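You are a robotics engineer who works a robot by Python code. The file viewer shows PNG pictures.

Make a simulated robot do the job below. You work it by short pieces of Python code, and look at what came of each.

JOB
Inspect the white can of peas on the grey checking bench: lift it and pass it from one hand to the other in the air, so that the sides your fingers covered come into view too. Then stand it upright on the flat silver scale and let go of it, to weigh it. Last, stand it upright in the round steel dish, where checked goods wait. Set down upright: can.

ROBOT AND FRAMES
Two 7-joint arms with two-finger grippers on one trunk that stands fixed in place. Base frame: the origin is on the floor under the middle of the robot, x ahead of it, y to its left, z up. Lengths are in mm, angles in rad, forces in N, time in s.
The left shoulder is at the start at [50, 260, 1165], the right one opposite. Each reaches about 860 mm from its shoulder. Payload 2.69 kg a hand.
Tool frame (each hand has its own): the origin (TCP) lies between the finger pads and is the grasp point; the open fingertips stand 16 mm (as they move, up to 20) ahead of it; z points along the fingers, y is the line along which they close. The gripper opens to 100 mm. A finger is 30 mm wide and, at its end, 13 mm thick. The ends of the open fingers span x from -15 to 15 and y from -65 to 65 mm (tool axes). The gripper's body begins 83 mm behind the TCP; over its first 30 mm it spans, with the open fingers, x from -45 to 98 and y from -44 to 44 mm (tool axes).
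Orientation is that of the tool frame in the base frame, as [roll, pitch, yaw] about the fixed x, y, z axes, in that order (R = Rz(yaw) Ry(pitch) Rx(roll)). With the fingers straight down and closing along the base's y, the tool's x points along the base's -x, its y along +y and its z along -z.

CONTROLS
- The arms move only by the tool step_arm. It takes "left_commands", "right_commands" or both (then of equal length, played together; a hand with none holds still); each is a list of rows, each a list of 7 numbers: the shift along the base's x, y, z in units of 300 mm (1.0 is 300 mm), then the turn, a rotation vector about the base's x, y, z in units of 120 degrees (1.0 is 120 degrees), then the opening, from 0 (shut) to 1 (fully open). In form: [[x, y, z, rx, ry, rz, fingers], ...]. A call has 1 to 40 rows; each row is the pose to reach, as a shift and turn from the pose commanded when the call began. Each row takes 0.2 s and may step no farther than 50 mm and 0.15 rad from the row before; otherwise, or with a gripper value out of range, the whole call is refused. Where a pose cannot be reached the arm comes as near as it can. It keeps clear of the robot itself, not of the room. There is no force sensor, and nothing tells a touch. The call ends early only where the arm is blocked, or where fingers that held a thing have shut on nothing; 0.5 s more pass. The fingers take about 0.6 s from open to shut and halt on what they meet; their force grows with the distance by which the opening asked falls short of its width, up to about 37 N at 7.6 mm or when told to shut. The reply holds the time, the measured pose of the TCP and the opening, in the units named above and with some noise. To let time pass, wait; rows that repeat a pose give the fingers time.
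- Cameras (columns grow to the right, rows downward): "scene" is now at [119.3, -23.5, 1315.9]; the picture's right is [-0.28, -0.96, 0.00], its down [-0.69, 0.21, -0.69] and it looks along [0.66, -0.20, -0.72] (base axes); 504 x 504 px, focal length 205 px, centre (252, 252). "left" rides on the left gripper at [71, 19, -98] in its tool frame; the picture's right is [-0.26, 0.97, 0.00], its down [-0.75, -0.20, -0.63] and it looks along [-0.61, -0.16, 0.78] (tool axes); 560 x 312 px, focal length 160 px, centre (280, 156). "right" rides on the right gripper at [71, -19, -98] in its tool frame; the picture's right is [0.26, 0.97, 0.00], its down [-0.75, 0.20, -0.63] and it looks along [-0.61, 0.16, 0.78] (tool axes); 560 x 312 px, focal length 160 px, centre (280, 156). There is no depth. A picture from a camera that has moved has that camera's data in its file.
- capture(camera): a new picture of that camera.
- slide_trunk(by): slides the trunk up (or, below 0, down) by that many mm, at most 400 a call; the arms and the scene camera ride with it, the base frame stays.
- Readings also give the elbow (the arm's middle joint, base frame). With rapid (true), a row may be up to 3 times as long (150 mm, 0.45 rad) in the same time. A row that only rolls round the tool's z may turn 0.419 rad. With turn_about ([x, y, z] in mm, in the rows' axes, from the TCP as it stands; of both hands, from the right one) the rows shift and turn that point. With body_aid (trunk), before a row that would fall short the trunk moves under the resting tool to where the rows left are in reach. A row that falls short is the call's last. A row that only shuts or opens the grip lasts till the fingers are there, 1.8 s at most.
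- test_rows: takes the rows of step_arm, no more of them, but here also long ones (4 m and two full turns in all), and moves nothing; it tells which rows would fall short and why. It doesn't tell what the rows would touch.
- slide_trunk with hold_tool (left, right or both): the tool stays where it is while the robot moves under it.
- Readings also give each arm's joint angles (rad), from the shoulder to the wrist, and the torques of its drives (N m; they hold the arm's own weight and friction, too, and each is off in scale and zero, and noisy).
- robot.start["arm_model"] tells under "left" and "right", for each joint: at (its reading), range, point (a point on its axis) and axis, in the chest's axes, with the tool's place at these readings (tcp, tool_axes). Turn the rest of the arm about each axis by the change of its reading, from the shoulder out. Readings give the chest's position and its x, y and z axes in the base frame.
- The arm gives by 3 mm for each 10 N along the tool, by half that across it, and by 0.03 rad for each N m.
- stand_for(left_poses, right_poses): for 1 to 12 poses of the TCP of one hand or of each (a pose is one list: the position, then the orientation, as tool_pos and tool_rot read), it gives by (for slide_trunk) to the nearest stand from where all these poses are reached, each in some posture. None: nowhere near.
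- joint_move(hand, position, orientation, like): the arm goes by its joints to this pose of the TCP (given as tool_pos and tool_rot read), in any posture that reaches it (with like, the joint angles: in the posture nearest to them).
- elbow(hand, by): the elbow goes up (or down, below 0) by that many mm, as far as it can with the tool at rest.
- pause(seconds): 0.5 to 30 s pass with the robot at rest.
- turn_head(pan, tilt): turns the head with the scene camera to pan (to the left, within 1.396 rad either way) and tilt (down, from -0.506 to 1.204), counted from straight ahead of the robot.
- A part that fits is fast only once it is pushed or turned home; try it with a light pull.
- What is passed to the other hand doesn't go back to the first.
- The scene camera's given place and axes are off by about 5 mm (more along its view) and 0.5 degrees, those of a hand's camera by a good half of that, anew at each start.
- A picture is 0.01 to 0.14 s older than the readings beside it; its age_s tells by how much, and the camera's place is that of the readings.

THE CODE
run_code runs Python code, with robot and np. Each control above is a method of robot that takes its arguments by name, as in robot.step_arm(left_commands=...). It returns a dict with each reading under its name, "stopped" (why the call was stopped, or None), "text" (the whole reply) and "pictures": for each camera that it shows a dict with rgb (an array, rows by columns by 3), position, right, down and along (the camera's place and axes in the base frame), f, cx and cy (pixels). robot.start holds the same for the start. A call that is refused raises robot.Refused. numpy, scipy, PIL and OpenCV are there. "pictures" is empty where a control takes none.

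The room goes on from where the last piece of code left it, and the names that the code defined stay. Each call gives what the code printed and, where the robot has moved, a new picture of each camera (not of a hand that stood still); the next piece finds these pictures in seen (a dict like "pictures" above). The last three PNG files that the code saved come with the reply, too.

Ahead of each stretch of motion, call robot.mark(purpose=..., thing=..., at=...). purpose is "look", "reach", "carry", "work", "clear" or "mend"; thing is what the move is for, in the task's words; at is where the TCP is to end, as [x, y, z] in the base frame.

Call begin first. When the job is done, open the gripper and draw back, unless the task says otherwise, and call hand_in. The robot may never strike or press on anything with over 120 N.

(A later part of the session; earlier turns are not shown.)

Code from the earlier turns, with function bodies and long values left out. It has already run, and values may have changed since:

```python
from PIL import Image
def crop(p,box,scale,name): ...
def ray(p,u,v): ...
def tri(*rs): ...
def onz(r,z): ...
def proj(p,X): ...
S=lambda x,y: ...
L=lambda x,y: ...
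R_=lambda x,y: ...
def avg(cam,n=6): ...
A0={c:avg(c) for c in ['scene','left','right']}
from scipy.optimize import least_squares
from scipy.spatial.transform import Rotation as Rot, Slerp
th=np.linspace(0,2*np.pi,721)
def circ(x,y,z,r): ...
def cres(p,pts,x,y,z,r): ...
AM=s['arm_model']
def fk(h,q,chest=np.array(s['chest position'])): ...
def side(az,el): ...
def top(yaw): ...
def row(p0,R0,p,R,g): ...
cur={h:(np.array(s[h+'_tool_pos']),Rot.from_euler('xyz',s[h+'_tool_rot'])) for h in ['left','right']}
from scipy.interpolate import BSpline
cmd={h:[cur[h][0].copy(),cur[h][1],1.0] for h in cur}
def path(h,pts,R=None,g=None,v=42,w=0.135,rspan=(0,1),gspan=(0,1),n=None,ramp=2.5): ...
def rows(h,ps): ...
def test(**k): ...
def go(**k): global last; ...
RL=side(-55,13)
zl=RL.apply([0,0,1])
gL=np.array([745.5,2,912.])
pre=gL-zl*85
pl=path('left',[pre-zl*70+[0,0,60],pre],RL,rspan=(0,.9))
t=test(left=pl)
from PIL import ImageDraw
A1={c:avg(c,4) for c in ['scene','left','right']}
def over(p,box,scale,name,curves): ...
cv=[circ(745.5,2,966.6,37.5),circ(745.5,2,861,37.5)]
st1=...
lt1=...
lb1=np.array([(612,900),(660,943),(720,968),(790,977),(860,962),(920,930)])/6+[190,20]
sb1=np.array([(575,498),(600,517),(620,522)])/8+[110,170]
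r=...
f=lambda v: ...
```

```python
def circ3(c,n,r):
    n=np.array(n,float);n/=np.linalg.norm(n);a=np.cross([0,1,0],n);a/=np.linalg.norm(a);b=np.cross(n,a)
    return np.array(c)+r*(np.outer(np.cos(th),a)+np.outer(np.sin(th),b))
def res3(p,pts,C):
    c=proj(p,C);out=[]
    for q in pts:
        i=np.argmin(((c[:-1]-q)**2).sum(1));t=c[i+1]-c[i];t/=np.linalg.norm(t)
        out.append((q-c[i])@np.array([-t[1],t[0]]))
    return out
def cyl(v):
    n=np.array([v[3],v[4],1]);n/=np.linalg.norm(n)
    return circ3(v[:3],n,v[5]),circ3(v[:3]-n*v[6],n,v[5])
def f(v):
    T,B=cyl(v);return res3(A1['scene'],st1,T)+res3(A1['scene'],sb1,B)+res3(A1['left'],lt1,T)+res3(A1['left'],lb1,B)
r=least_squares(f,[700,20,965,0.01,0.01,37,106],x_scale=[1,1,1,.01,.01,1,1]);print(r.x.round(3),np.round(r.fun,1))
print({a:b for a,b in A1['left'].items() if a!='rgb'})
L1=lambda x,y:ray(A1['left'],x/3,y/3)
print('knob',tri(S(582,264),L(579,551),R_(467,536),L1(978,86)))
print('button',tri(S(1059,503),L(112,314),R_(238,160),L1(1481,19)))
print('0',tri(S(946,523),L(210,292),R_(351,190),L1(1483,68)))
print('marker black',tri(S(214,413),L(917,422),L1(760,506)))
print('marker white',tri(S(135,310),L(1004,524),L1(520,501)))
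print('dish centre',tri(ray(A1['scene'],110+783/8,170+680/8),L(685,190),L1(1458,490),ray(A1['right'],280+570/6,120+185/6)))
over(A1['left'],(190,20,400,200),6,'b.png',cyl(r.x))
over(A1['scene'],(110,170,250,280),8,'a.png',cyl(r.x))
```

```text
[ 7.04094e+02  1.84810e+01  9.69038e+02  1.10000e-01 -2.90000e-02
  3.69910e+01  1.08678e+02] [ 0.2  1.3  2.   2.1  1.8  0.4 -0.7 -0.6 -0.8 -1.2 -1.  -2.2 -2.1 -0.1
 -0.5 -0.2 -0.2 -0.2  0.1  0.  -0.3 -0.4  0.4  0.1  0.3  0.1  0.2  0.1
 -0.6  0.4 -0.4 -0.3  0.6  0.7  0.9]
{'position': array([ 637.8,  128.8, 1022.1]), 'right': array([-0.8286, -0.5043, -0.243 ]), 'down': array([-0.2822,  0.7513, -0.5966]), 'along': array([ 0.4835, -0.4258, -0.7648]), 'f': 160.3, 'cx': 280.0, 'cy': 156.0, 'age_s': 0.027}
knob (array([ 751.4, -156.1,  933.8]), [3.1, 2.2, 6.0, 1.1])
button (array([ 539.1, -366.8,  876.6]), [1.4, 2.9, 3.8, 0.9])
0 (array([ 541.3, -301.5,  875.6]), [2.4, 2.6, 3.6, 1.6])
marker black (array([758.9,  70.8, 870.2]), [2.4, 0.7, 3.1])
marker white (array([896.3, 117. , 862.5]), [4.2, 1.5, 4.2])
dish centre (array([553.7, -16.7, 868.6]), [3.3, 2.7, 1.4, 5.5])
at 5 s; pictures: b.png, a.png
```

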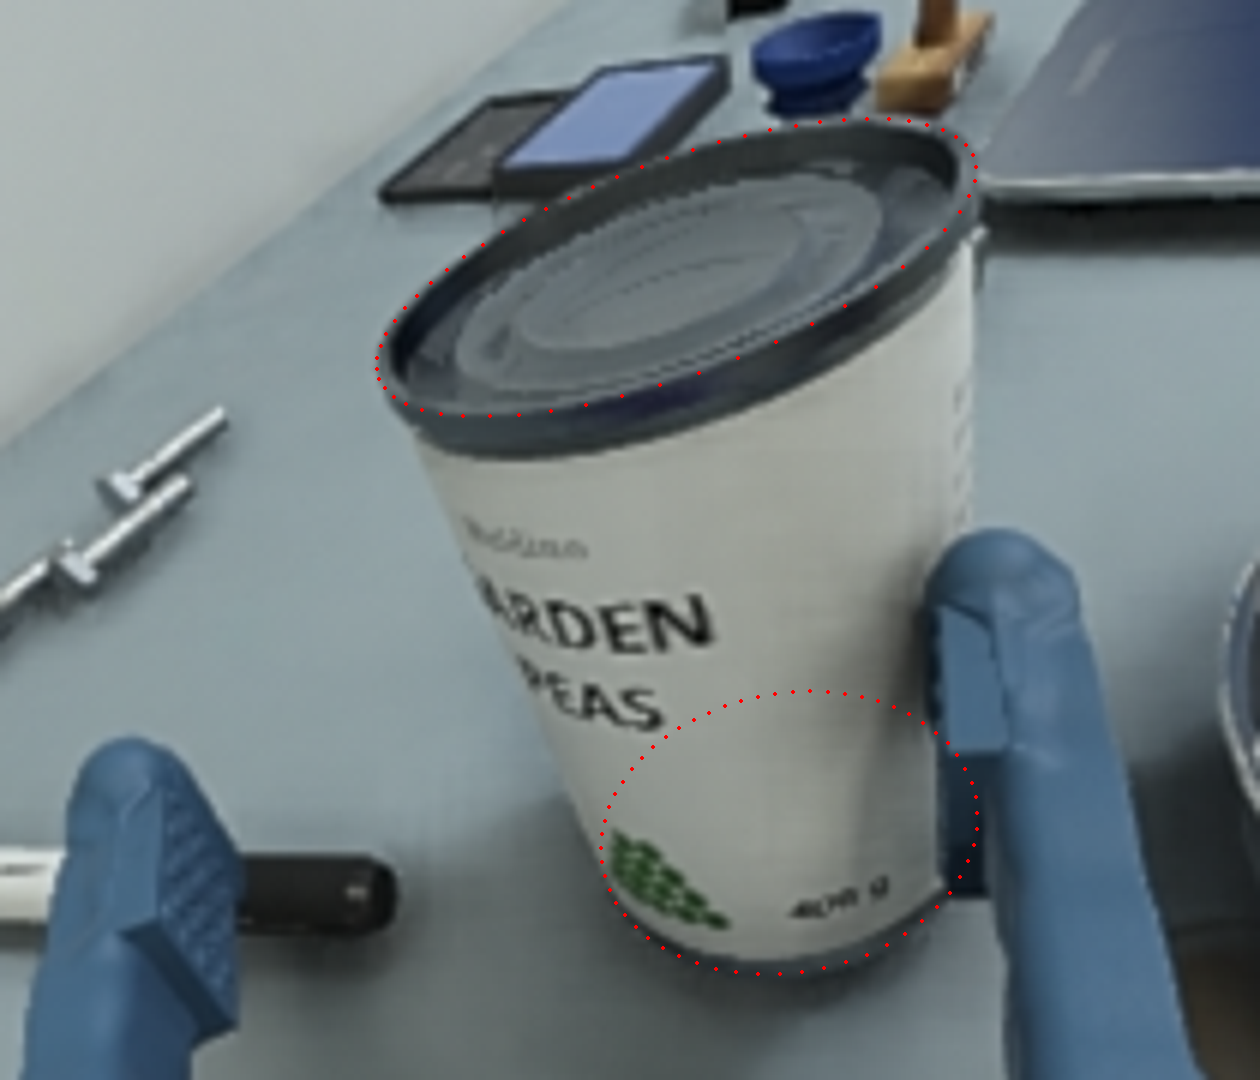

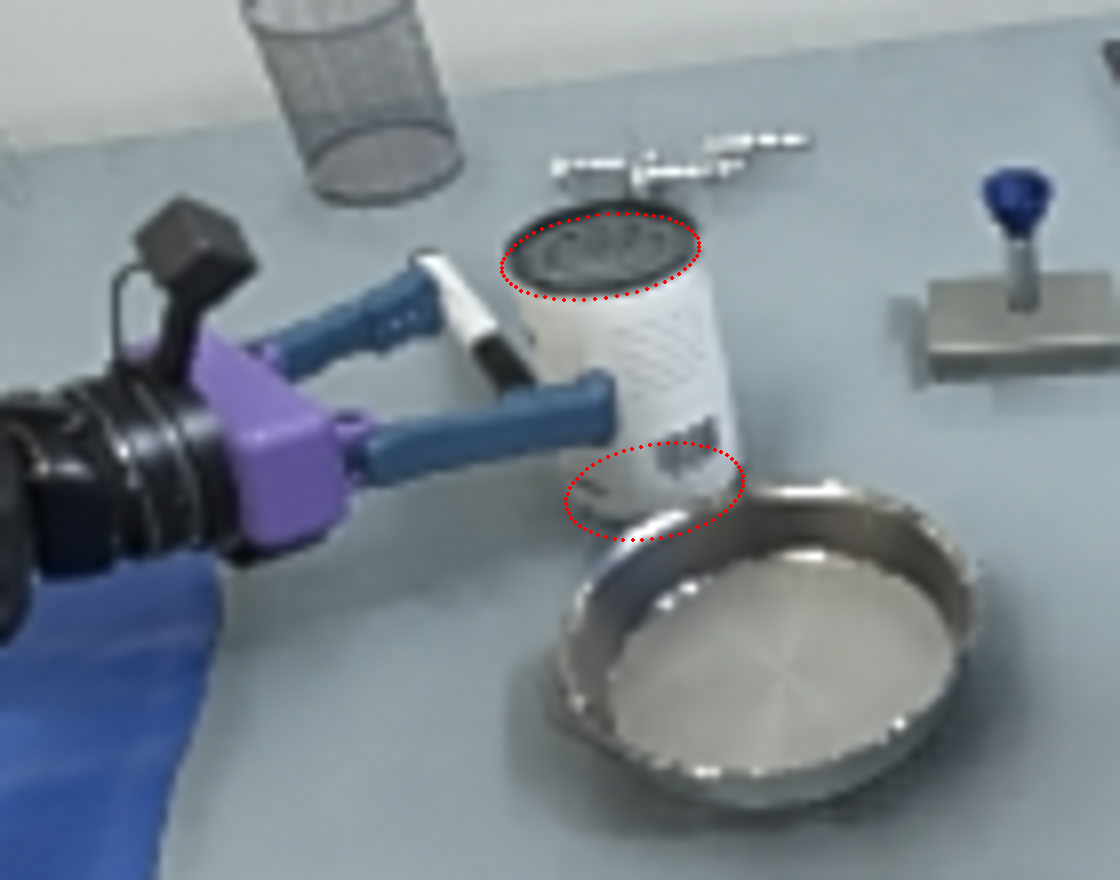

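```python
rim1=np.array([(1180,400),(1195,340),(1240,298),(1300,273),(1400,253),(1500,247),(1600,252),(1670,261),(1195,460),(1240,535),(1320,615),(1420,675),(1540,720),(1660,745)])/3
rim0=np.array([(530,195),(548,135),(600,92),(680,77),(760,100),(815,155),(835,225),(810,290),(760,326),(700,337),(620,322),(555,265)])/5+[120,90]
rims=np.array([(558,660),(590,570),(680,508),(800,483),(900,500),(970,570),(965,660),(880,745),(760,778),(650,760),(585,715)])/8+[110,170]
f=lambda v:cres(A1['left'],rim1,*v)+cres(A0['left'],rim0,*v)
r=least_squares(f,[548,-14,903,80]);print(r.x.round(1),np.round(r.fun,1))
f=lambda v:cres(A1['left'],rim1,*v)+cres(A0['left'],rim0,*v)+cres(A1['scene'],rims,*v)
r=least_squares(f,[548,-14,903,80]);print(r.x.round(1),np.round(r.fun,1))
for rad in [36.5,37,37.5,38]:
    def f(v):
        T,B=cyl(np.r_[v[:5],rad,v[5]]);return res3(A1['left'],lt1,T)+res3(A1['left'],lb1,B)
    r=least_squares(f,[704,18,969,.1,-.03,108],x_scale=[1,1,1,.01,.01,1]);v=r.x;n=np.r_[v[3:5],1];n/=np.linalg.norm(n)
    print(rad,np.round(v,2).tolist(),(v[:3]-n*v[5]).round(1),np.abs(r.fun).max())
```

```text
[556.2 -13.  899.2  75.7] [-2.4 -1.1 -0.4 -0.7 -0.4  0.5  1.2  1.5 -1.9  1.   4.3  4.1  1.  -4.4
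  1.1  0.4 -0.7 -1.3 -1.3 -1.6 -0.9 -0.   0.4  0.5  1.3  0.9]
[556.6 -13.  899.3  75.5] [-2.6 -1.4 -0.7 -0.9 -0.5  0.4  1.2  1.6 -2.   0.9  4.4  4.4  1.4 -3.8
  1.2  0.6 -0.4 -1.  -1.1 -1.5 -0.8 -0.1  0.3  0.4  1.2  0.9 -1.2 -0.
  0.4  0.8  1.3  0.8  0.1 -0.3 -1.  -2.  -2.2]
36.5 [703.38, 19.34, 969.38, 0.11, -0.03, 109.06] [691.5  22.4 861. ] 0.683013086685342
37 [704.28, 17.84, 968.66, 0.11, -0.03, 110.55] [692.3  20.9 858.8] 0.6830129835615125
37.5 [705.18, 16.34, 967.94, 0.11, -0.03, 112.05] [693.   19.4 856.6] 0.6830130183308064
38 [706.08, 14.84, 967.21, 0.11, -0.03, 113.54] [693.7  18.  854.4] 0.6830130400436898
at 5 s; pictures: none, as the robot has not moved
```

```python
yl=RL.apply([0,1,0])
p=cmd['left'][0]+yl*33+[0,0,-2]
robot.mark(purpose='mend',thing='white can of peas',at=p.tolist())
go(left=path('left',[p],v=7));
A2={c:avg(c,3) for c in ['scene','left']}
cv=[circ(692,21.5,969,36.8),circ(692,21.5,860,36.8)]
over(A2['left'],(170,20,380,200),6,'b.png',cv)
over(A2['scene'],(110,170,250,280),8,'a.png',cv)
```

```text
stopped None
t: 6.8
left_tool_pos: [670.2, 52.2, 928.2]
left_tool_rot: [3.13, -1.347, -0.948]
left_grip_width: 99.9
left_joint angles: [0.951, 0.504, -1.129, 1.293, -1.126, 0.326, -1.023]
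left_joint torques: [19.14, 0.87, 6.39, 4.7, 0.26, -0.55, -0.29]
left_elbow: [297.0, 403.9, 998.4]
right_tool_pos: [401.5, -366.5, 1172.4]
right_tool_rot: [-3.141, 0.0, 3.141]
right_grip_width: 100.2
right_joint angles: [-0.284, 2.182, 0.586, 1.85, -0.946, 1.611, -2.578]
right_joint torques: [9.83, 5.33, 4.97, -3.9, -0.17, 0.12, 0.01]
right_elbow: [123.5, -523.2, 1349.5]
left joints allow a turn about the tool's z of: [2.094, -5.76]
trunk travel left (down, up): [-223.0, 99.0]
chest position: [1.0, -1.0, 1165.3]
chest axes: [[1.0, 0.0, 0.0], [0.0, 1.0, 0.0], [0.0, 0.0, 1.0]]
head pan, tilt: [-0.288, 0.808]
at 7 s; pictures: scene, left, b.png, a.png
```

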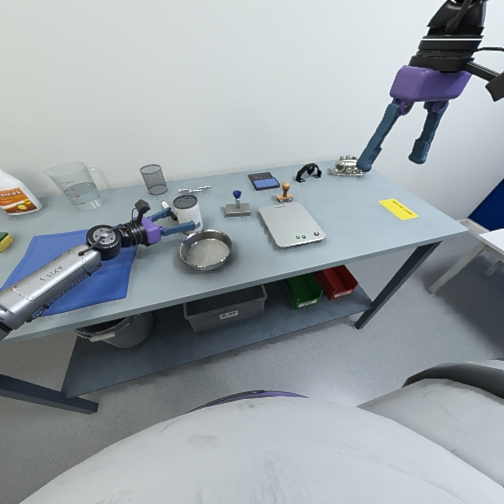

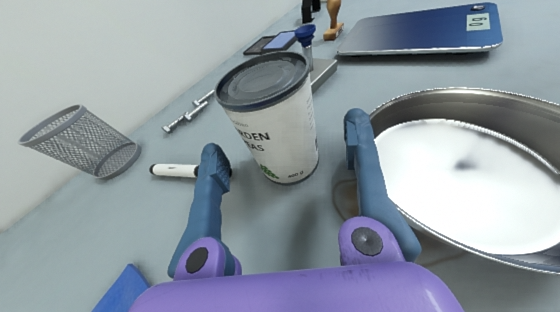

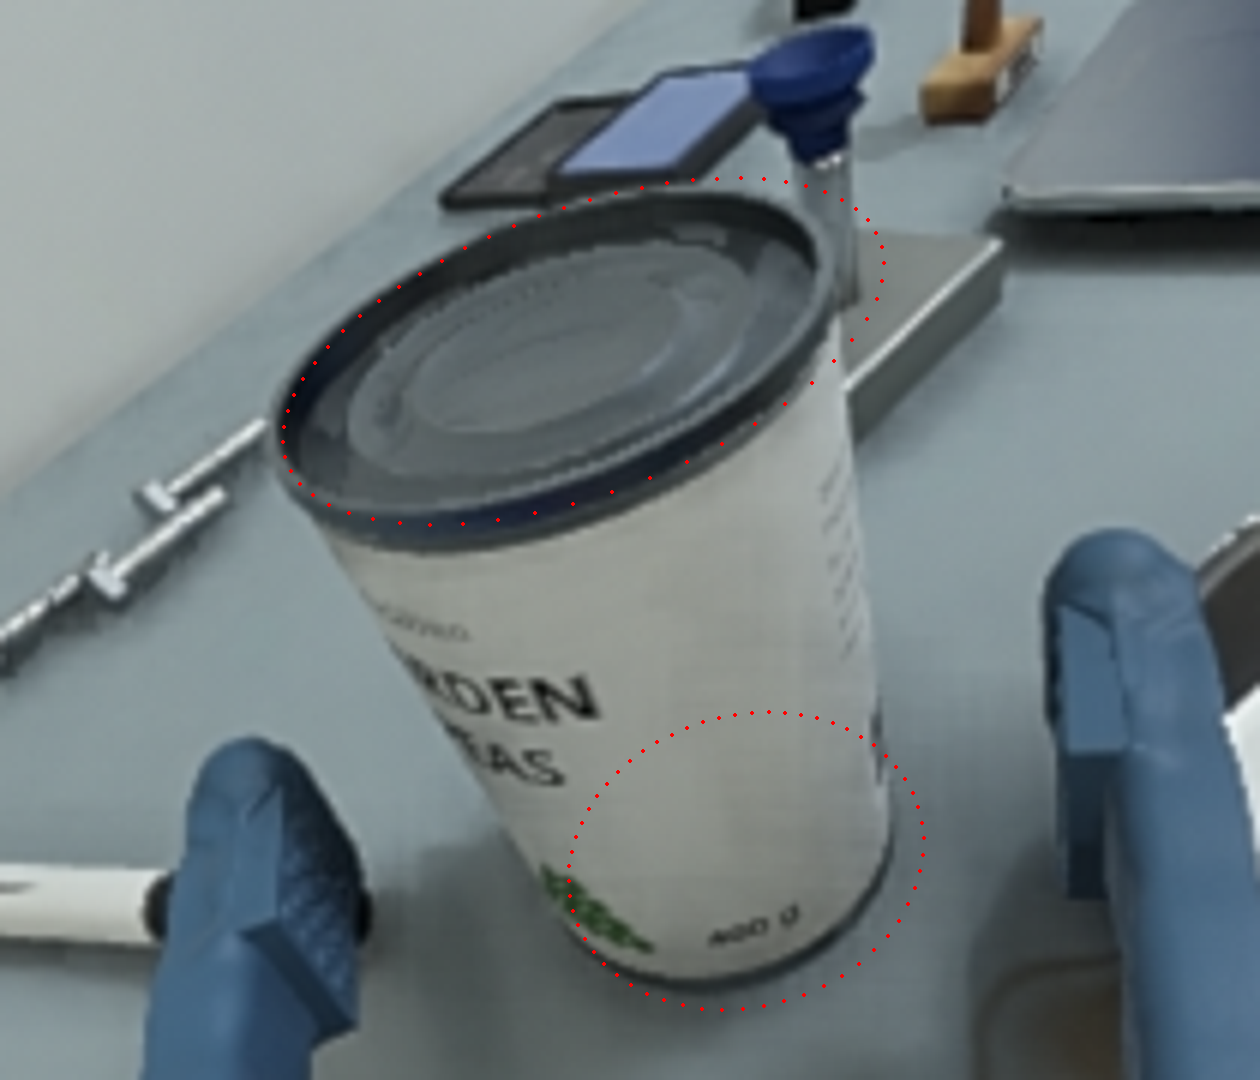

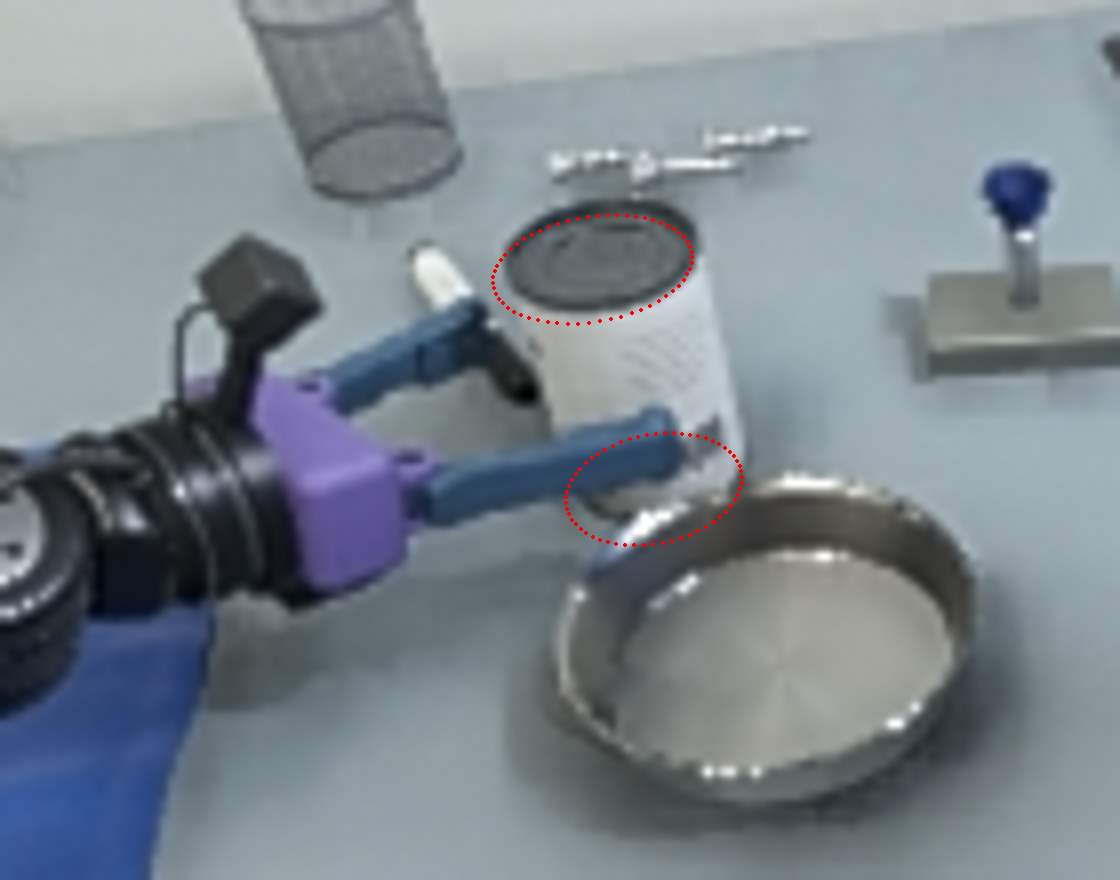

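```python
lt2=np.array([(270,430),(295,370),(360,308),(450,255),(560,212),(660,192),(740,193),(805,215),(835,270),(815,335),(750,400),(660,453),(560,490),(450,513),(370,515),(300,488)])/6+[170,20]
lb2=np.array([(575,940),(630,977),(700,992),(770,979),(840,938),(885,875)])/6+[170,20]
for rad in [36.5,37,37.5,38]:
    def f(v):
        T,B=cyl(np.r_[v[:5],rad,v[5]]);return res3(A2['left'],lt2,T)+res3(A2['left'],lb2,B)
    r=least_squares(f,[697,21,967,.01,-.01,108],x_scale=[1,1,1,.01,.01,1]);v=r.x;n=np.r_[v[3:5],1];n/=np.linalg.norm(n)
    print(rad,np.round(v,3).tolist(),(v[:3]-n*v[5]).round(1),np.abs(r.fun).max())
print(tri(ray(A2['scene'],110+602/8,170+254/8),ray(A2['left'],*proj(A2['left'],v[:3]))))
```

```text
36.5 [698.379, 19.511, 967.122, -0.006, -0.006, 108.876] [699.   20.1 858.2] 0.45127568847132066
37 [699.587, 18.305, 966.402, -0.006, -0.006, 110.367] [700.2  18.9 856. ] 0.45127573393057074
37.5 [700.795, 17.098, 965.682, -0.006, -0.006, 111.859] [701.4  17.7 853.8] 0.45127570889440594
38 [702.003, 15.891, 964.961, -0.006, -0.006, 113.35] [702.7  16.5 851.6] 0.45127552025490497
(array([700.7,  17.9, 967.3]), [1.3, 1.3])
at 7 s; pictures: none, as the robot has not moved
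```

```python
gL=np.array([700,18.2,915.])
robot.mark(purpose='reach',thing='white can of peas',at=gL.tolist())
pl=path('left',[gL],v=14)
pl+= [(gL,RL,.82),(gL,RL,0.)]
go(left=pl);
```

```text
stopped None
t: 9.5
left_tool_pos: [699.8, 19.1, 914.4]
left_tool_rot: [3.125, -1.346, -0.947]
left_grip_width: 75.9
left_joint angles: [0.955, 0.339, -1.066, 1.082, -1.1, 0.384, -1.148]
left_joint torques: [19.65, 0.11, 5.79, 5.24, 0.34, -0.45, -0.29]
left_elbow: [312.3, 352.2, 992.0]
right_tool_pos: [401.5, -366.6, 1172.4]
right_tool_rot: [-3.141, 0.0, 3.141]
right_grip_width: 100.2
right_joint angles: [-0.284, 2.182, 0.586, 1.85, -0.946, 1.611, -2.578]
right_joint torques: [9.87, 5.99, 4.86, -4.05, -0.16, 0.11, 0.03]
right_elbow: [123.5, -523.2, 1349.5]
left joints allow a turn about the tool's z of: [1.92, -5.585]
trunk travel left (down, up): [-223.0, 99.0]
chest position: [1.0, -1.0, 1165.3]
chest axes: [[1.0, 0.0, 0.0], [0.0, 1.0, 0.0], [0.0, 0.0, 1.0]]
head pan, tilt: [-0.288, 0.808]
at 10 s; pictures: scene, left
```

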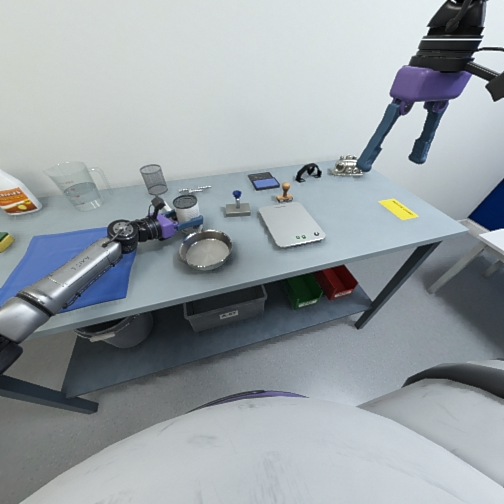

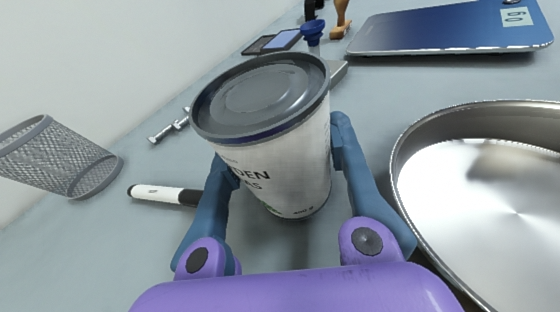

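```python
A3={c:avg(c,3) for c in ['left']}
T3=(np.array(last['left_tool_pos']),Rot.from_euler('xyz',last['left_tool_rot']))
over(A3['left'],(170,30,380,230),6,'b.png',[circ(699.6,18.5,966.4,37),circ(699.6,18.5,856.5,37)])
H=np.array([530,-70,1040.])
for az in [-65,-75,-85]:
    pl=path('left',[gL+[0,0,125],H],side(az,13),rspan=(.2,1),v=30)
    pr=path('right',[H+[0,0,115]],top(90+az),n=len(pl))
    pr2=pr+[(H+[0,0,25],top(90+az),1)];pl2=pl+[pl[-1]]
    print(az,len(pl),test(left=pl2,right=pr2))
```

```text
-65 12 right hand would fall short: row 8, 9, 10, 11, 12, 13 (row 8: joint 1, 2 at its end (1 is at the shoulder); short by 13.0 mm and 0.017 rad; another posture of the arm reaches the last pose; with body_aid the robot looks for a place from which the rows are in reach)
-75 12 right hand would fall short: row 8, 9, 10, 11, 12, 13 (row 8: joint 1, 2 at its end (1 is at the shoulder); short by 13.0 mm and 0.017 rad; another posture of the arm reaches the last pose; with body_aid the robot looks for a place from which the rows are in reach)
-85 12 right hand would fall short: row 8, 9, 10, 11, 12, 13 (row 8: joint 1, 2 at its end (1 is at the shoulder); short by 13.0 mm and 0.0 rad; another posture of the arm reaches the last pose; with body_aid the robot looks for a place from which the rows are in reach)
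at 10 s; pictures: scene, b.png
```

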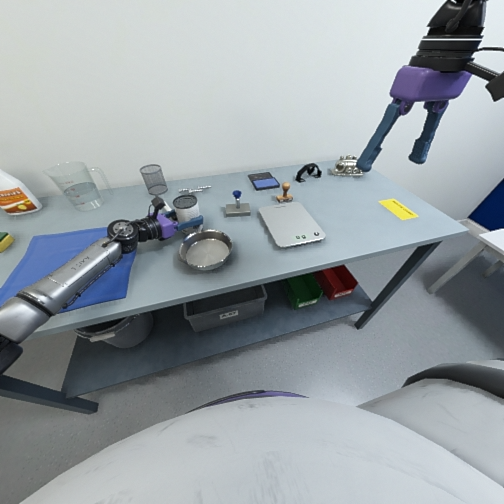

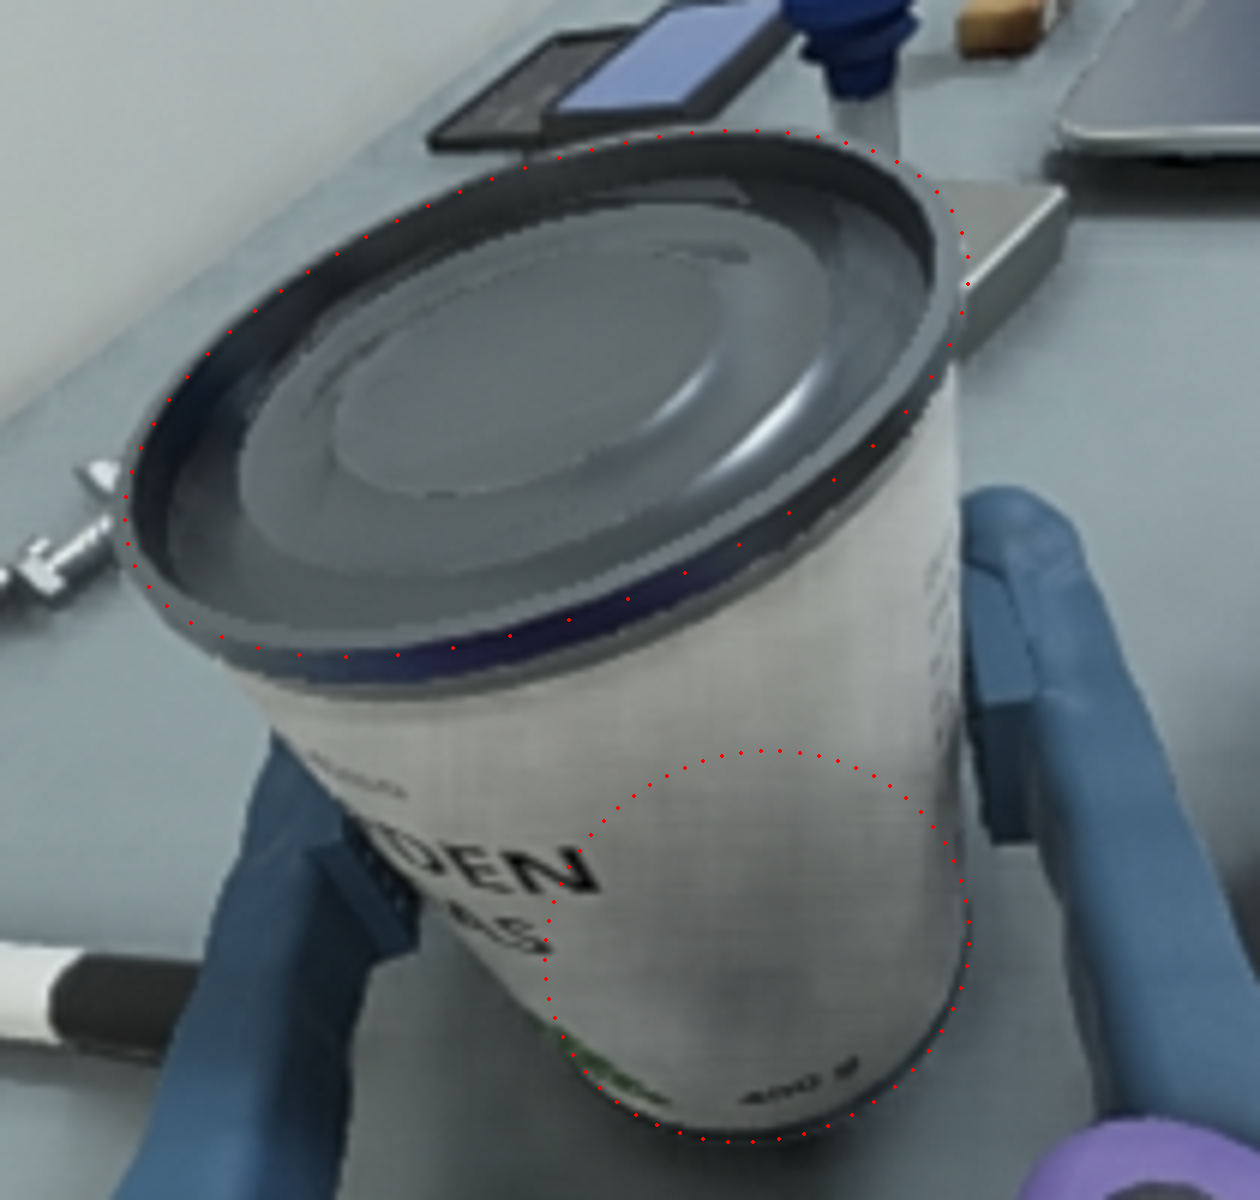

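```python
def T(*ps): return test(right=[(np.array(p[:3],float),top(p[3]),1) for p in ps])
for Hh in [(530,-70,1010),(530,-130,1010),(500,-180,1010),(560,-200,1000)]:
    x,y,z=Hh
    print(Hh,T((x,y,z+100,20),(x,y,z+25,20),(635,-310,1010,20),(635,-310,955,20),(635,-310,1030,20),(555,-13,1030,20),(555,-13,945,20)))
def ik(h,p,R,q0,w=0.02):
    lo,hi=np.array(AM[h]['range']).T
    def f(q):
        a,B,_=fk(h,q);return np.r_[(a-p)/100,(Rot.from_matrix(B)*R.inv()).as_rotvec()*2,w*(q-q0)]
    r=least_squares(f,np.clip(q0,lo+.01,hi-.01),bounds=(lo,hi));return r.x,np.abs(r.fun[:6]).max()
q=np.array([1.745,0.363,-1.213,1.655,-1.358,1.969,-1.778])
for p in [(530,-70,1130,15),(530,-70,1055,15),(635,-310,955,15),(555,-13,945,15)]:
    q,e=ik('right',np.array(p[:3]),top(p[3]),q);print(p,q.round(2),round(e,4),fk('right',q)[2][3].round())
```

```text
(530, -70, 1010) right hand would fall short: row 1, 2, 3, 4, 5, 6, 7 (row 1: joint 1, 2 at its end (1 is at the shoulder); short by 105.0 mm and 0.122 rad; another posture of the arm reaches the last pose; with body_aid the robot looks for a place from which the rows are in reach)
(530, -130, 1010) right hand would fall short: row 1, 2, 3, 4, 5, 6, 7 (row 1: joint 1, 2 at its end (1 is at the shoulder); short by 51.0 mm and 0.052 rad; another posture of the arm reaches the last pose; with body_aid the robot looks for a place from which the rows are in reach)
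(500, -180, 1010) right hand would fall short: row 3, 4, 5, 6, 7 (row 3: joint 1, 2 at its end (1 is at the shoulder); short by 58.0 mm and 0.0 rad; another posture of the arm reaches the last pose; with body_aid the robot looks for a place from which the rows are in reach)
(560, -200, 1000) right hand would fall short: row 1, 2, 3, 4, 5, 6, 7 (row 1: joint 1, 2 at its end (1 is at the shoulder); short by 16.0 mm and 0.017 rad; another posture of the arm reaches the last pose; with body_aid the robot looks for a place from which the rows are in reach)
(530, -70, 1130, 15) [ 1.74  0.25 -1.29  1.29 -1.5   1.92 -2.33] 0.0002 [ 368. -324. 1225.]
(530, -70, 1055, 15) [ 1.61  0.3  -1.35  1.39 -1.57  1.81 -2.31] 0.0 [ 370. -337. 1185.]
(635, -310, 955, 15) [ 1.49  0.58 -1.43  1.01 -1.68  1.62 -2.98] 0.0002 [ 335. -423. 1146.]
(555, -13, 945, 15) [ 1.47  0.12 -1.45  1.18 -1.71  1.63 -2.36] 0.0001 [ 377. -279. 1134.]
at 10 s; pictures: scene
```

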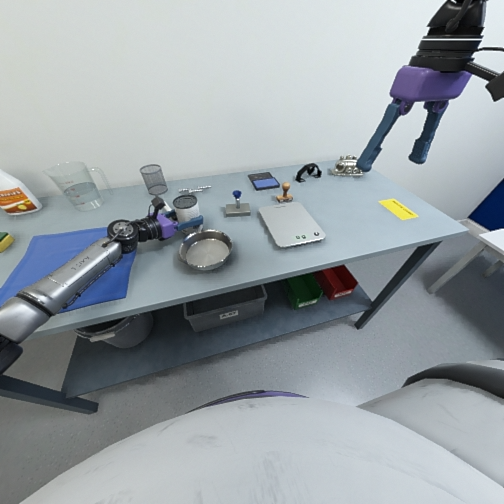

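```python
H=np.array([530,-80,1020.])
q0=np.array(last['right_joint angles'])
qR,e=ik('right',H+[0,0,115],top(15),np.array([1.7,0.3,-1.25,1.3,-1.5,1.9,-2.33]));print(qR.round(2),e)
for a in np.linspace(0,1,9):
    p,B,pts=fk('right',q0+(qR-q0)*a);print(p.round(),B[:,2].round(2),pts[3].round(),pts[5].round())
pl=path('left',[gL+[0,0,115],H],side(-75,13),rspan=(.2,1),v=30);print(test(left=pl));print(np.array([p[0] for p in pl]).round())
```

```text
[ 1.73  0.27 -1.27  1.3  -1.51  1.94 -2.34] 1.1234138602538898e-05
[ 400. -368. 1172.] [ 0.  0. -1.] [ 121. -524. 1352.] [ 400. -368. 1377.]
[ 389. -450. 1166.] [ 0.08  0.15 -0.99] [  72. -564. 1292.] [ 372. -480. 1368.]
[ 387. -491. 1127.] [ 0.13  0.32 -0.94] [  58. -586. 1216.] [ 360. -556. 1319.]
[ 408. -484. 1077.] [ 0.12  0.47 -0.87] [  83. -588. 1143.] [ 383. -581. 1256.]
[ 448. -431. 1043.] [ 0.05  0.58 -0.81] [ 141. -568. 1091.] [ 438. -550. 1210.]
[ 492. -347. 1036.] [-0.06  0.59 -0.8 ] [ 216. -529. 1073.] [ 504. -469. 1200.]
[ 522. -249. 1056.] [-0.15  0.5  -0.86] [ 290. -474. 1094.] [ 553. -351. 1231.]
[ 534. -156. 1092.] [-0.14  0.29 -0.95] [ 345. -406. 1149.] [ 563. -215. 1286.]
[ 530.  -80. 1135.] [ 0.  0. -1.] [ 367. -330. 1223.] [ 530.  -80. 1340.]
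every row is in reach
[[ 700.   18.  921.]
 [ 698.   17.  938.]
 [ 689.   12.  966.]
 [ 672.    2.  988.]
 [ 650.  -10. 1003.]
 [ 626.  -24. 1012.]
 [ 601.  -39. 1018.]
 [ 576.  -54. 1020.]
 [ 550.  -68. 1021.]
 [ 535.  -77. 1020.]
 [ 530.  -80. 1020.]]
at 10 s; pictures: scene
```

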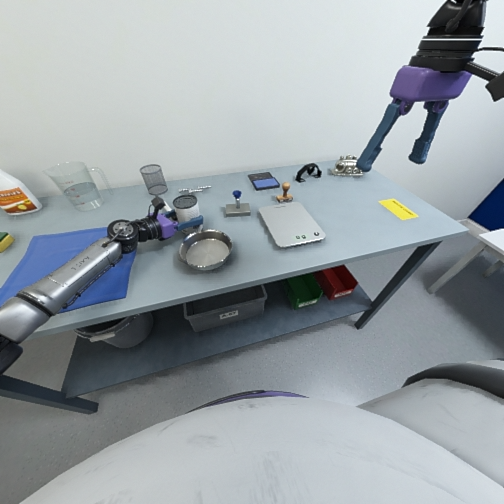

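```python
robot.mark(purpose='carry',thing='white can of peas',at=H.tolist())
go(left=pl)
A4={c:avg(c,3) for c in ['scene','left']}
def pose(h): return np.array(last[h+'_tool_pos']),Rot.from_euler('xyz',last[h+'_tool_rot'])
T4=pose('left')
toW=lambda T,X:T[1].apply(X)+T[0]
canL=[T3[1].inv().apply(c-T3[0]) for c in [circ(699.6,18.5,966.4,37),circ(699.6,18.5,856.5,37)]]
hous=np.array([np.array([71,19,-98])+a*13*np.array([-.26,.97,0])+b*13*np.array([.75,.2,.63])+c*22*np.array([.61,.16,-.78]) for a in(-1,1) for b in(-1,1) for c in(0,1)])
over(A4['left'],(170,30,380,230),5,'b.png',[toW(T4,c) for c in canL])
over(A4['scene'],(120,150,280,270),8,'a.png',[toW(T4,c) for c in canL+[hous]])
```

```text
stopped None
t: 12.3
left_tool_pos: [528.1, -78.8, 1017.7]
left_tool_rot: [3.136, -1.342, -1.31]
left_grip_width: 75.9
left_joint angles: [1.237, 0.501, -1.436, 1.684, -1.304, 0.276, -0.576]
left_joint torques: [19.25, -0.08, 9.97, 4.13, 0.34, -1.48, -0.31]
left_elbow: [333.8, 400.2, 1069.7]
right_tool_pos: [401.8, -366.6, 1172.3]
right_tool_rot: [-3.141, 0.0, 3.141]
right_grip_width: 100.2
right_joint angles: [-0.284, 2.182, 0.586, 1.85, -0.946, 1.611, -2.578]
right_joint torques: [10.03, 5.49, 4.53, -4.02, -0.21, 0.11, 0.04]
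right_elbow: [123.5, -523.2, 1349.5]
left joints allow a turn about the tool's z of: [2.443, -5.76]
trunk travel left (down, up): [-223.0, 99.0]
chest position: [1.3, -1.0, 1165.3]
chest axes: [[1.0, 0.0, -0.0004], [0.0, 1.0, 0.0], [0.0004, 0.0, 1.0]]
head pan, tilt: [-0.288, 0.808]
at 12 s; pictures: scene, left, b.png, a.png
```

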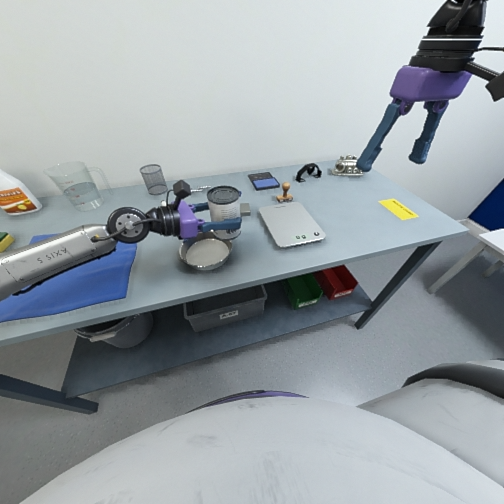

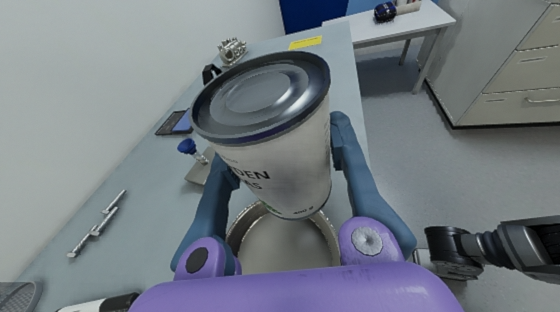

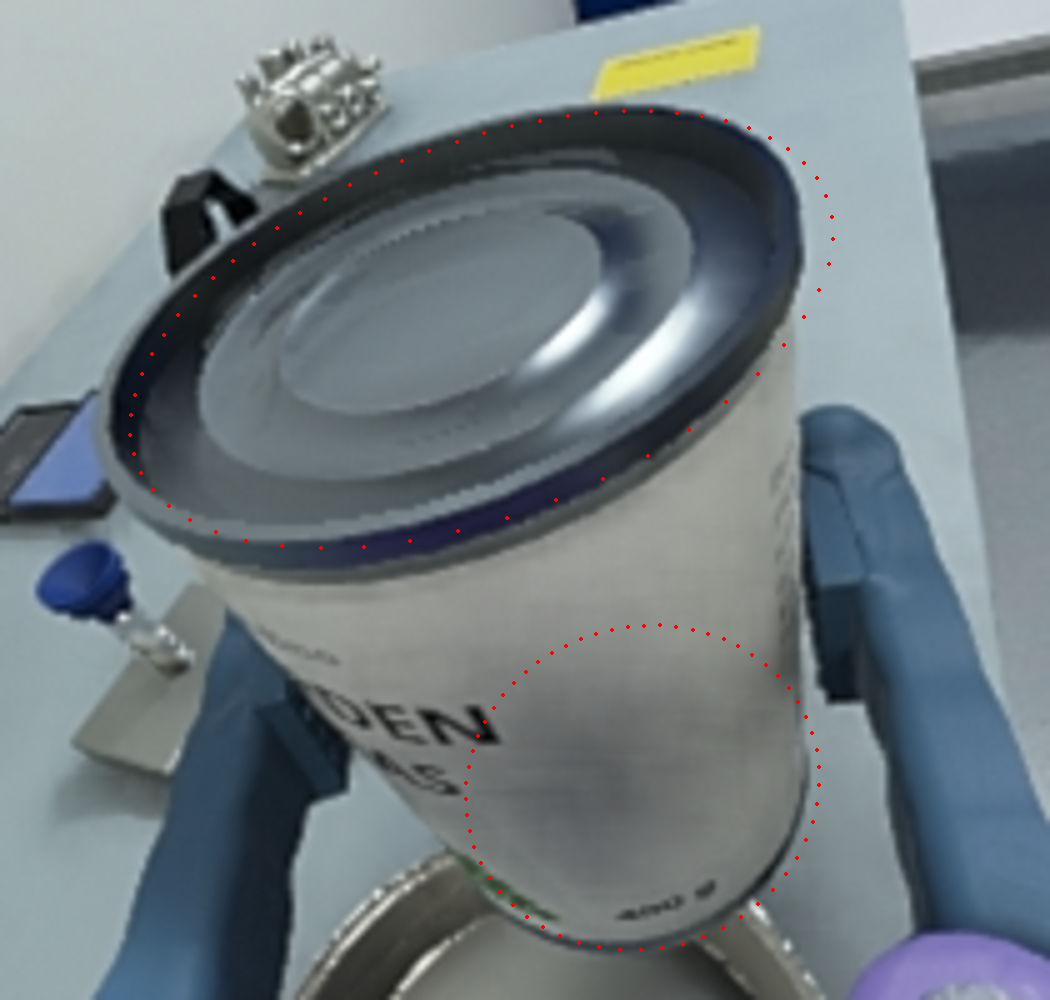

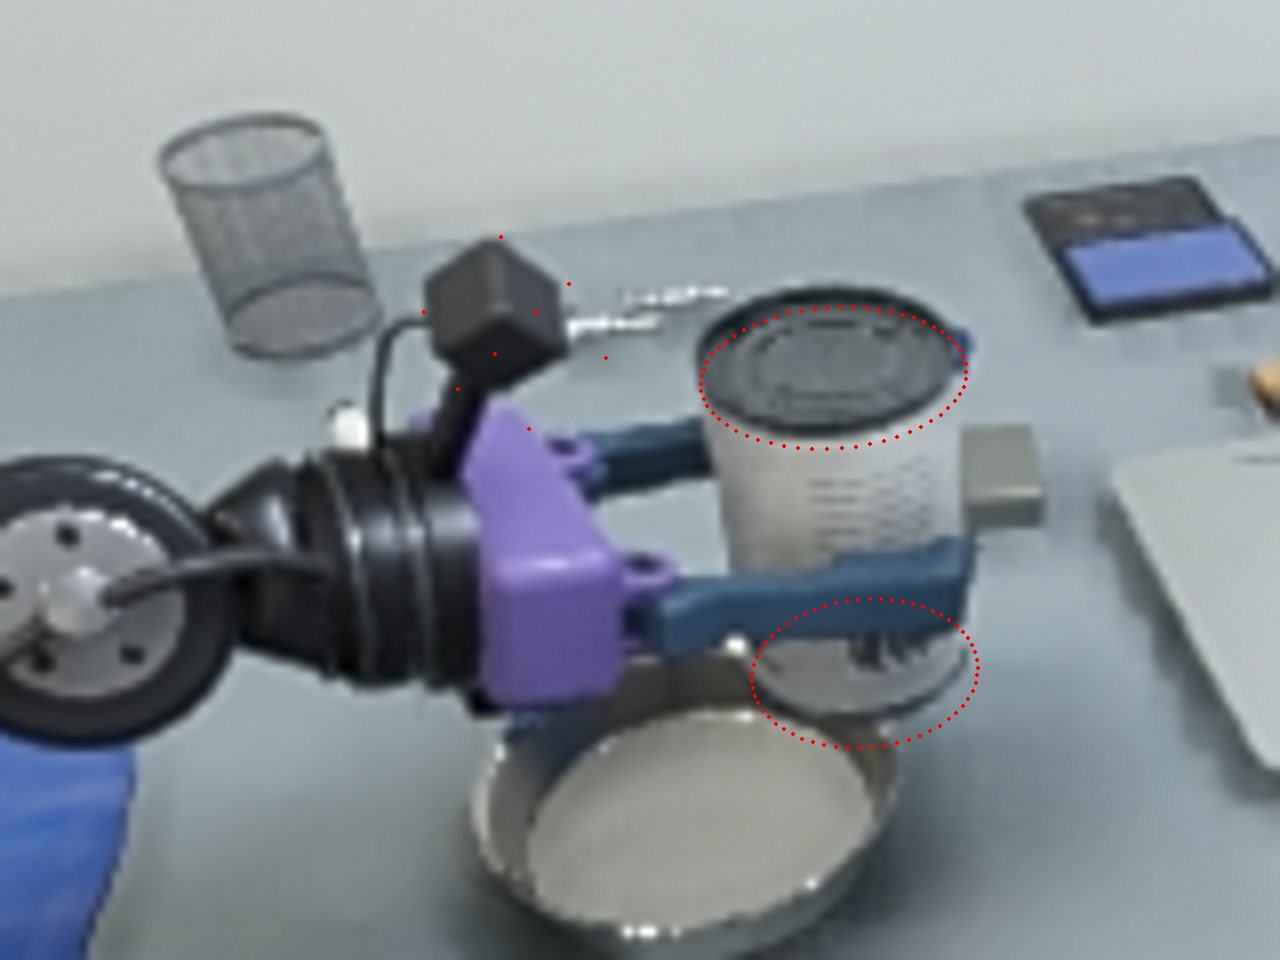

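```python
ap=np.array([np.cos(np.radians(-75)),np.sin(np.radians(-75)),0])
pR=H+ap*95+[0,0,118];RR=top(15)
qR,e=ik('right',pR,RR,qR);print(pR,qR.round(2),e)
robot.mark(purpose='reach',thing='white can of peas in the left hand',at=[529,-79,1043])
last=robot.joint_move(hand='right',position=pR.tolist(),orientation=RR.as_euler('xyz').tolist(),like=qR.tolist())
print(last['text']);cmd['right']=[pR,RR,1.]
```

```text
[ 554.58780928 -171.7629535  1138.        ] [ 1.73  0.45 -1.27  1.29 -1.53  1.96 -2.53] 3.699404352809699e-05
t: 17.2
left_tool_pos: [528.5, -78.7, 1017.5]
left_tool_rot: [3.136, -1.342, -1.308]
left_grip_width: 75.9
left_joint angles: [1.236, 0.501, -1.435, 1.684, -1.307, 0.276, -0.574]
left_joint torques: [20.12, -0.67, 9.91, 3.95, 0.23, -1.52, -0.32]
left_elbow: [333.8, 400.2, 1069.7]
right_tool_pos: [555.6, -171.5, 1138.0]
right_tool_rot: [3.137, -0.003, -2.884]
right_grip_width: 100.2
right_joint angles: [1.791, 0.463, -1.374, 1.292, -1.452, 1.906, -2.529]
right_joint torques: [20.16, -2.02, 5.38, -1.75, -0.26, 0.21, 0.04]
right_elbow: [343.0, -388.7, 1236.7]
trunk travel left (down, up): [-223.0, 99.0]
chest position: [1.4, -1.1, 1165.2]
chest axes: [[1.0, 0.0, -0.0005], [0.0, 1.0, 0.0001], [0.0005, -0.0001, 1.0]]
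head pan, tilt: [-0.288, 0.808]
at 17 s; pictures: scene, right
```

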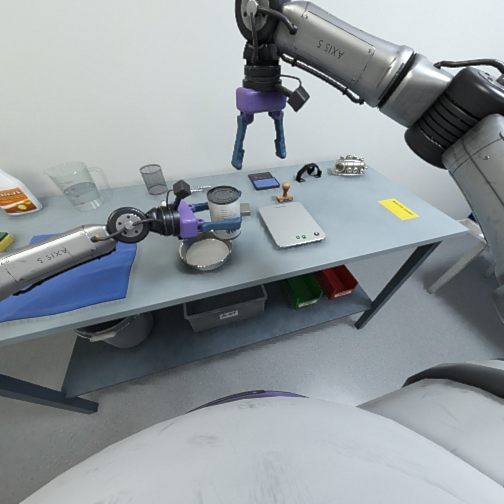

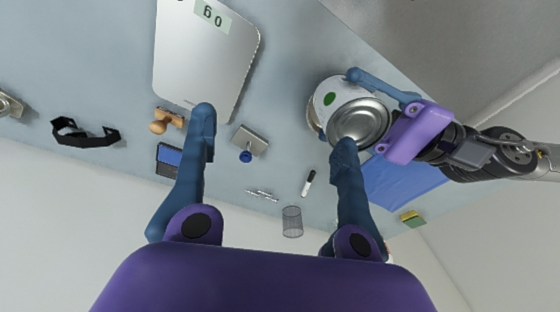

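```python
A5={c:avg(c,3) for c in ['scene','left','right']}
over(A5['right'],(290,50,430,170),9,'a.png',[circ(529.5,-79,1069.5,37),circ(529.5,-79,961,37)])
crop(A5['right'],(140,0,280,170),7,'b.png')
```

```text
at 17 s; pictures: a.png, b.png
```

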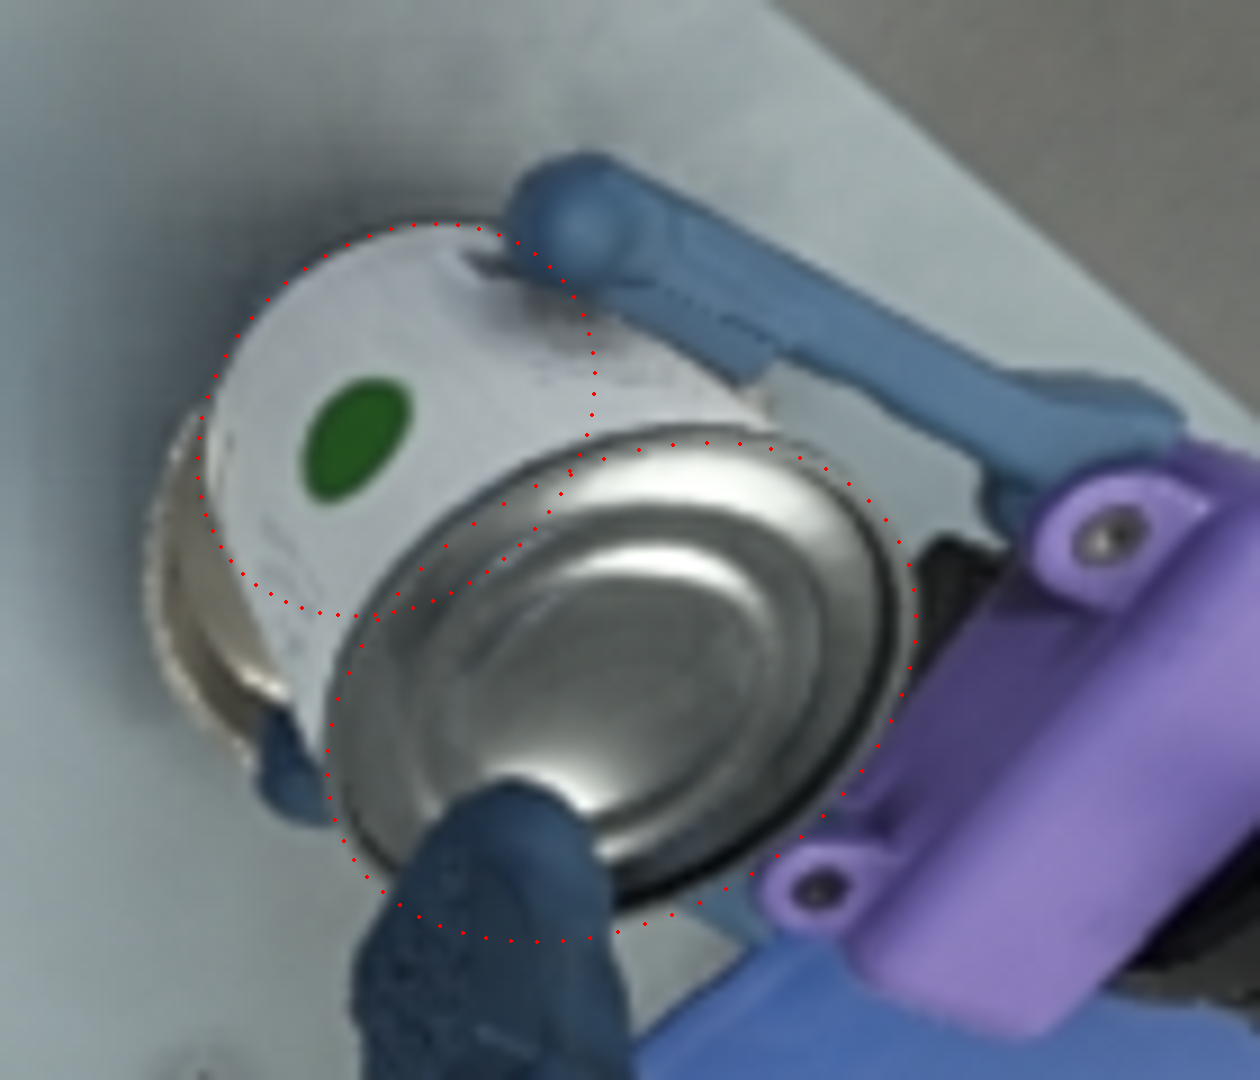

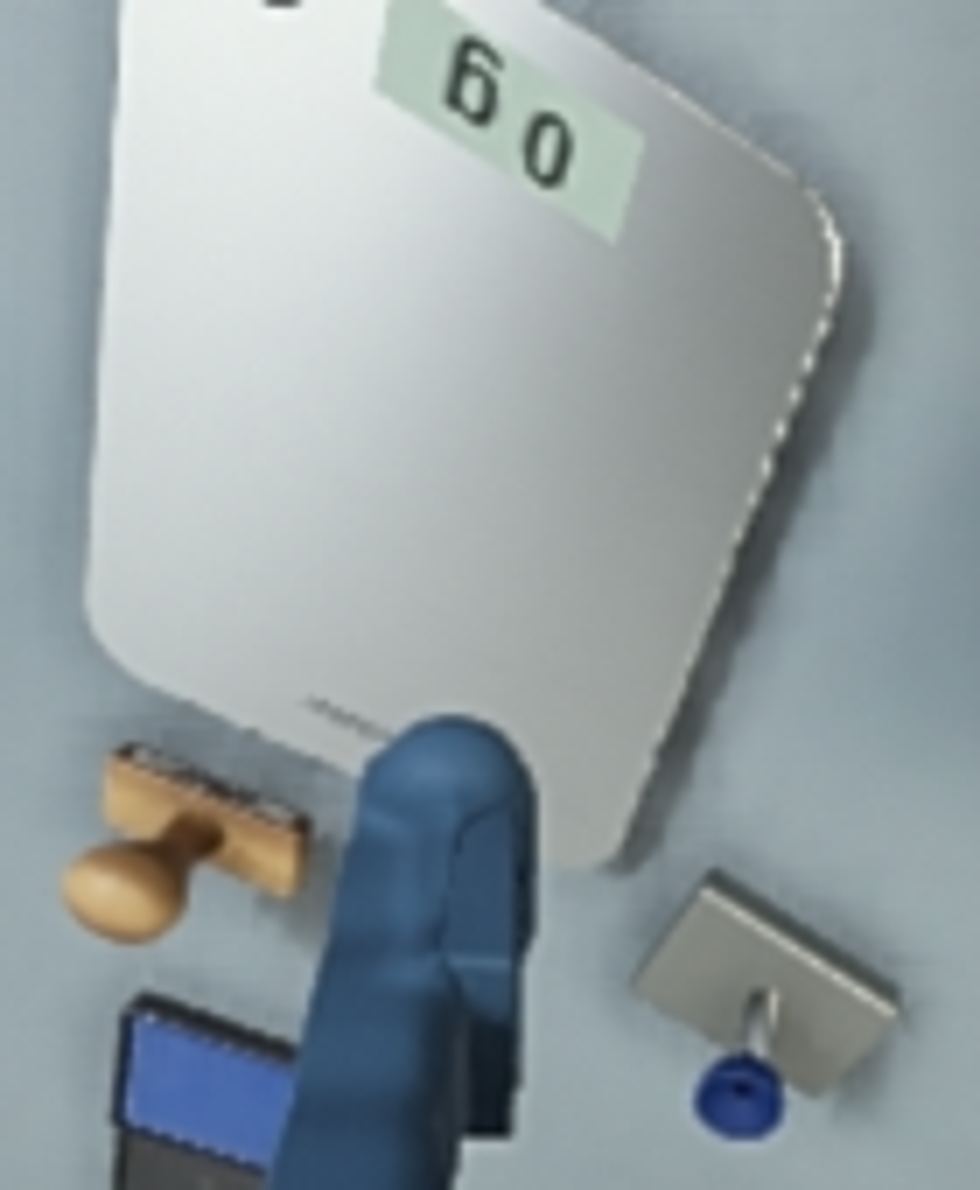

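```python
gR=np.array([527.7,-79,1043.])
pr=path('right',[gR+[0,0,68],gR+[0,0,40],gR],g=.95,gspan=(0,.5),v=20)
t=test(right=pr);print(t,np.array([p[0] for p in pr]).round())
if 'every row' in t:
    robot.mark(purpose='reach',thing='white can of peas in the left hand',at=gR.tolist())
    go(right=pr)
    crop(last['pictures']['scene'],(150,110,300,260),7,'a.png')
```

```text
every row is in reach [[ 554. -168. 1137.]
 [ 551. -158. 1134.]
 [ 546. -141. 1128.]
 [ 541. -124. 1123.]
 [ 536. -107. 1116.]
 [ 531.  -90. 1108.]
 [ 528.  -79. 1095.]
 [ 528.  -79. 1077.]
 [ 528.  -79. 1058.]
 [ 528.  -79. 1047.]
 [ 528.  -79. 1043.]]
stopped None
t: 19.8
left_tool_pos: [528.4, -78.7, 1017.6]
left_tool_rot: [3.136, -1.342, -1.31]
left_grip_width: 75.9
left_joint angles: [1.236, 0.501, -1.435, 1.684, -1.307, 0.276, -0.574]
left_joint torques: [19.69, -0.85, 9.61, 4.2, 0.27, -1.53, -0.31]
left_elbow: [333.8, 400.2, 1069.7]
right_tool_pos: [527.5, -79.2, 1042.6]
right_tool_rot: [3.141, -0.004, -2.876]
right_grip_width: 95.9
right_joint angles: [1.731, 0.346, -1.553, 1.431, -1.428, 1.662, -2.314]
right_joint torques: [18.81, -1.46, 6.06, -1.85, -0.28, 0.02, -0.02]
right_elbow: [363.3, -351.9, 1217.3]
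right joints allow a turn about the tool's z of: [5.411, -0.698]
trunk travel left (down, up): [-223.0, 99.0]
chest position: [1.3, -1.1, 1165.0]
chest axes: [[1.0, 0.0, -0.0004], [0.0, 1.0, 0.0001], [0.0004, -0.0001, 1.0]]
head pan, tilt: [-0.288, 0.808]
Traceback (most recent call last):
  File "code19", line 8, in <module>
    crop(last['pictures']['scene'],(150,110,300,260),7,'a.png')
         ~~~~~~~~~~~~~~~~^^^^^^^^^
KeyError: 'scene'
at 20 s; pictures: scene, right
```

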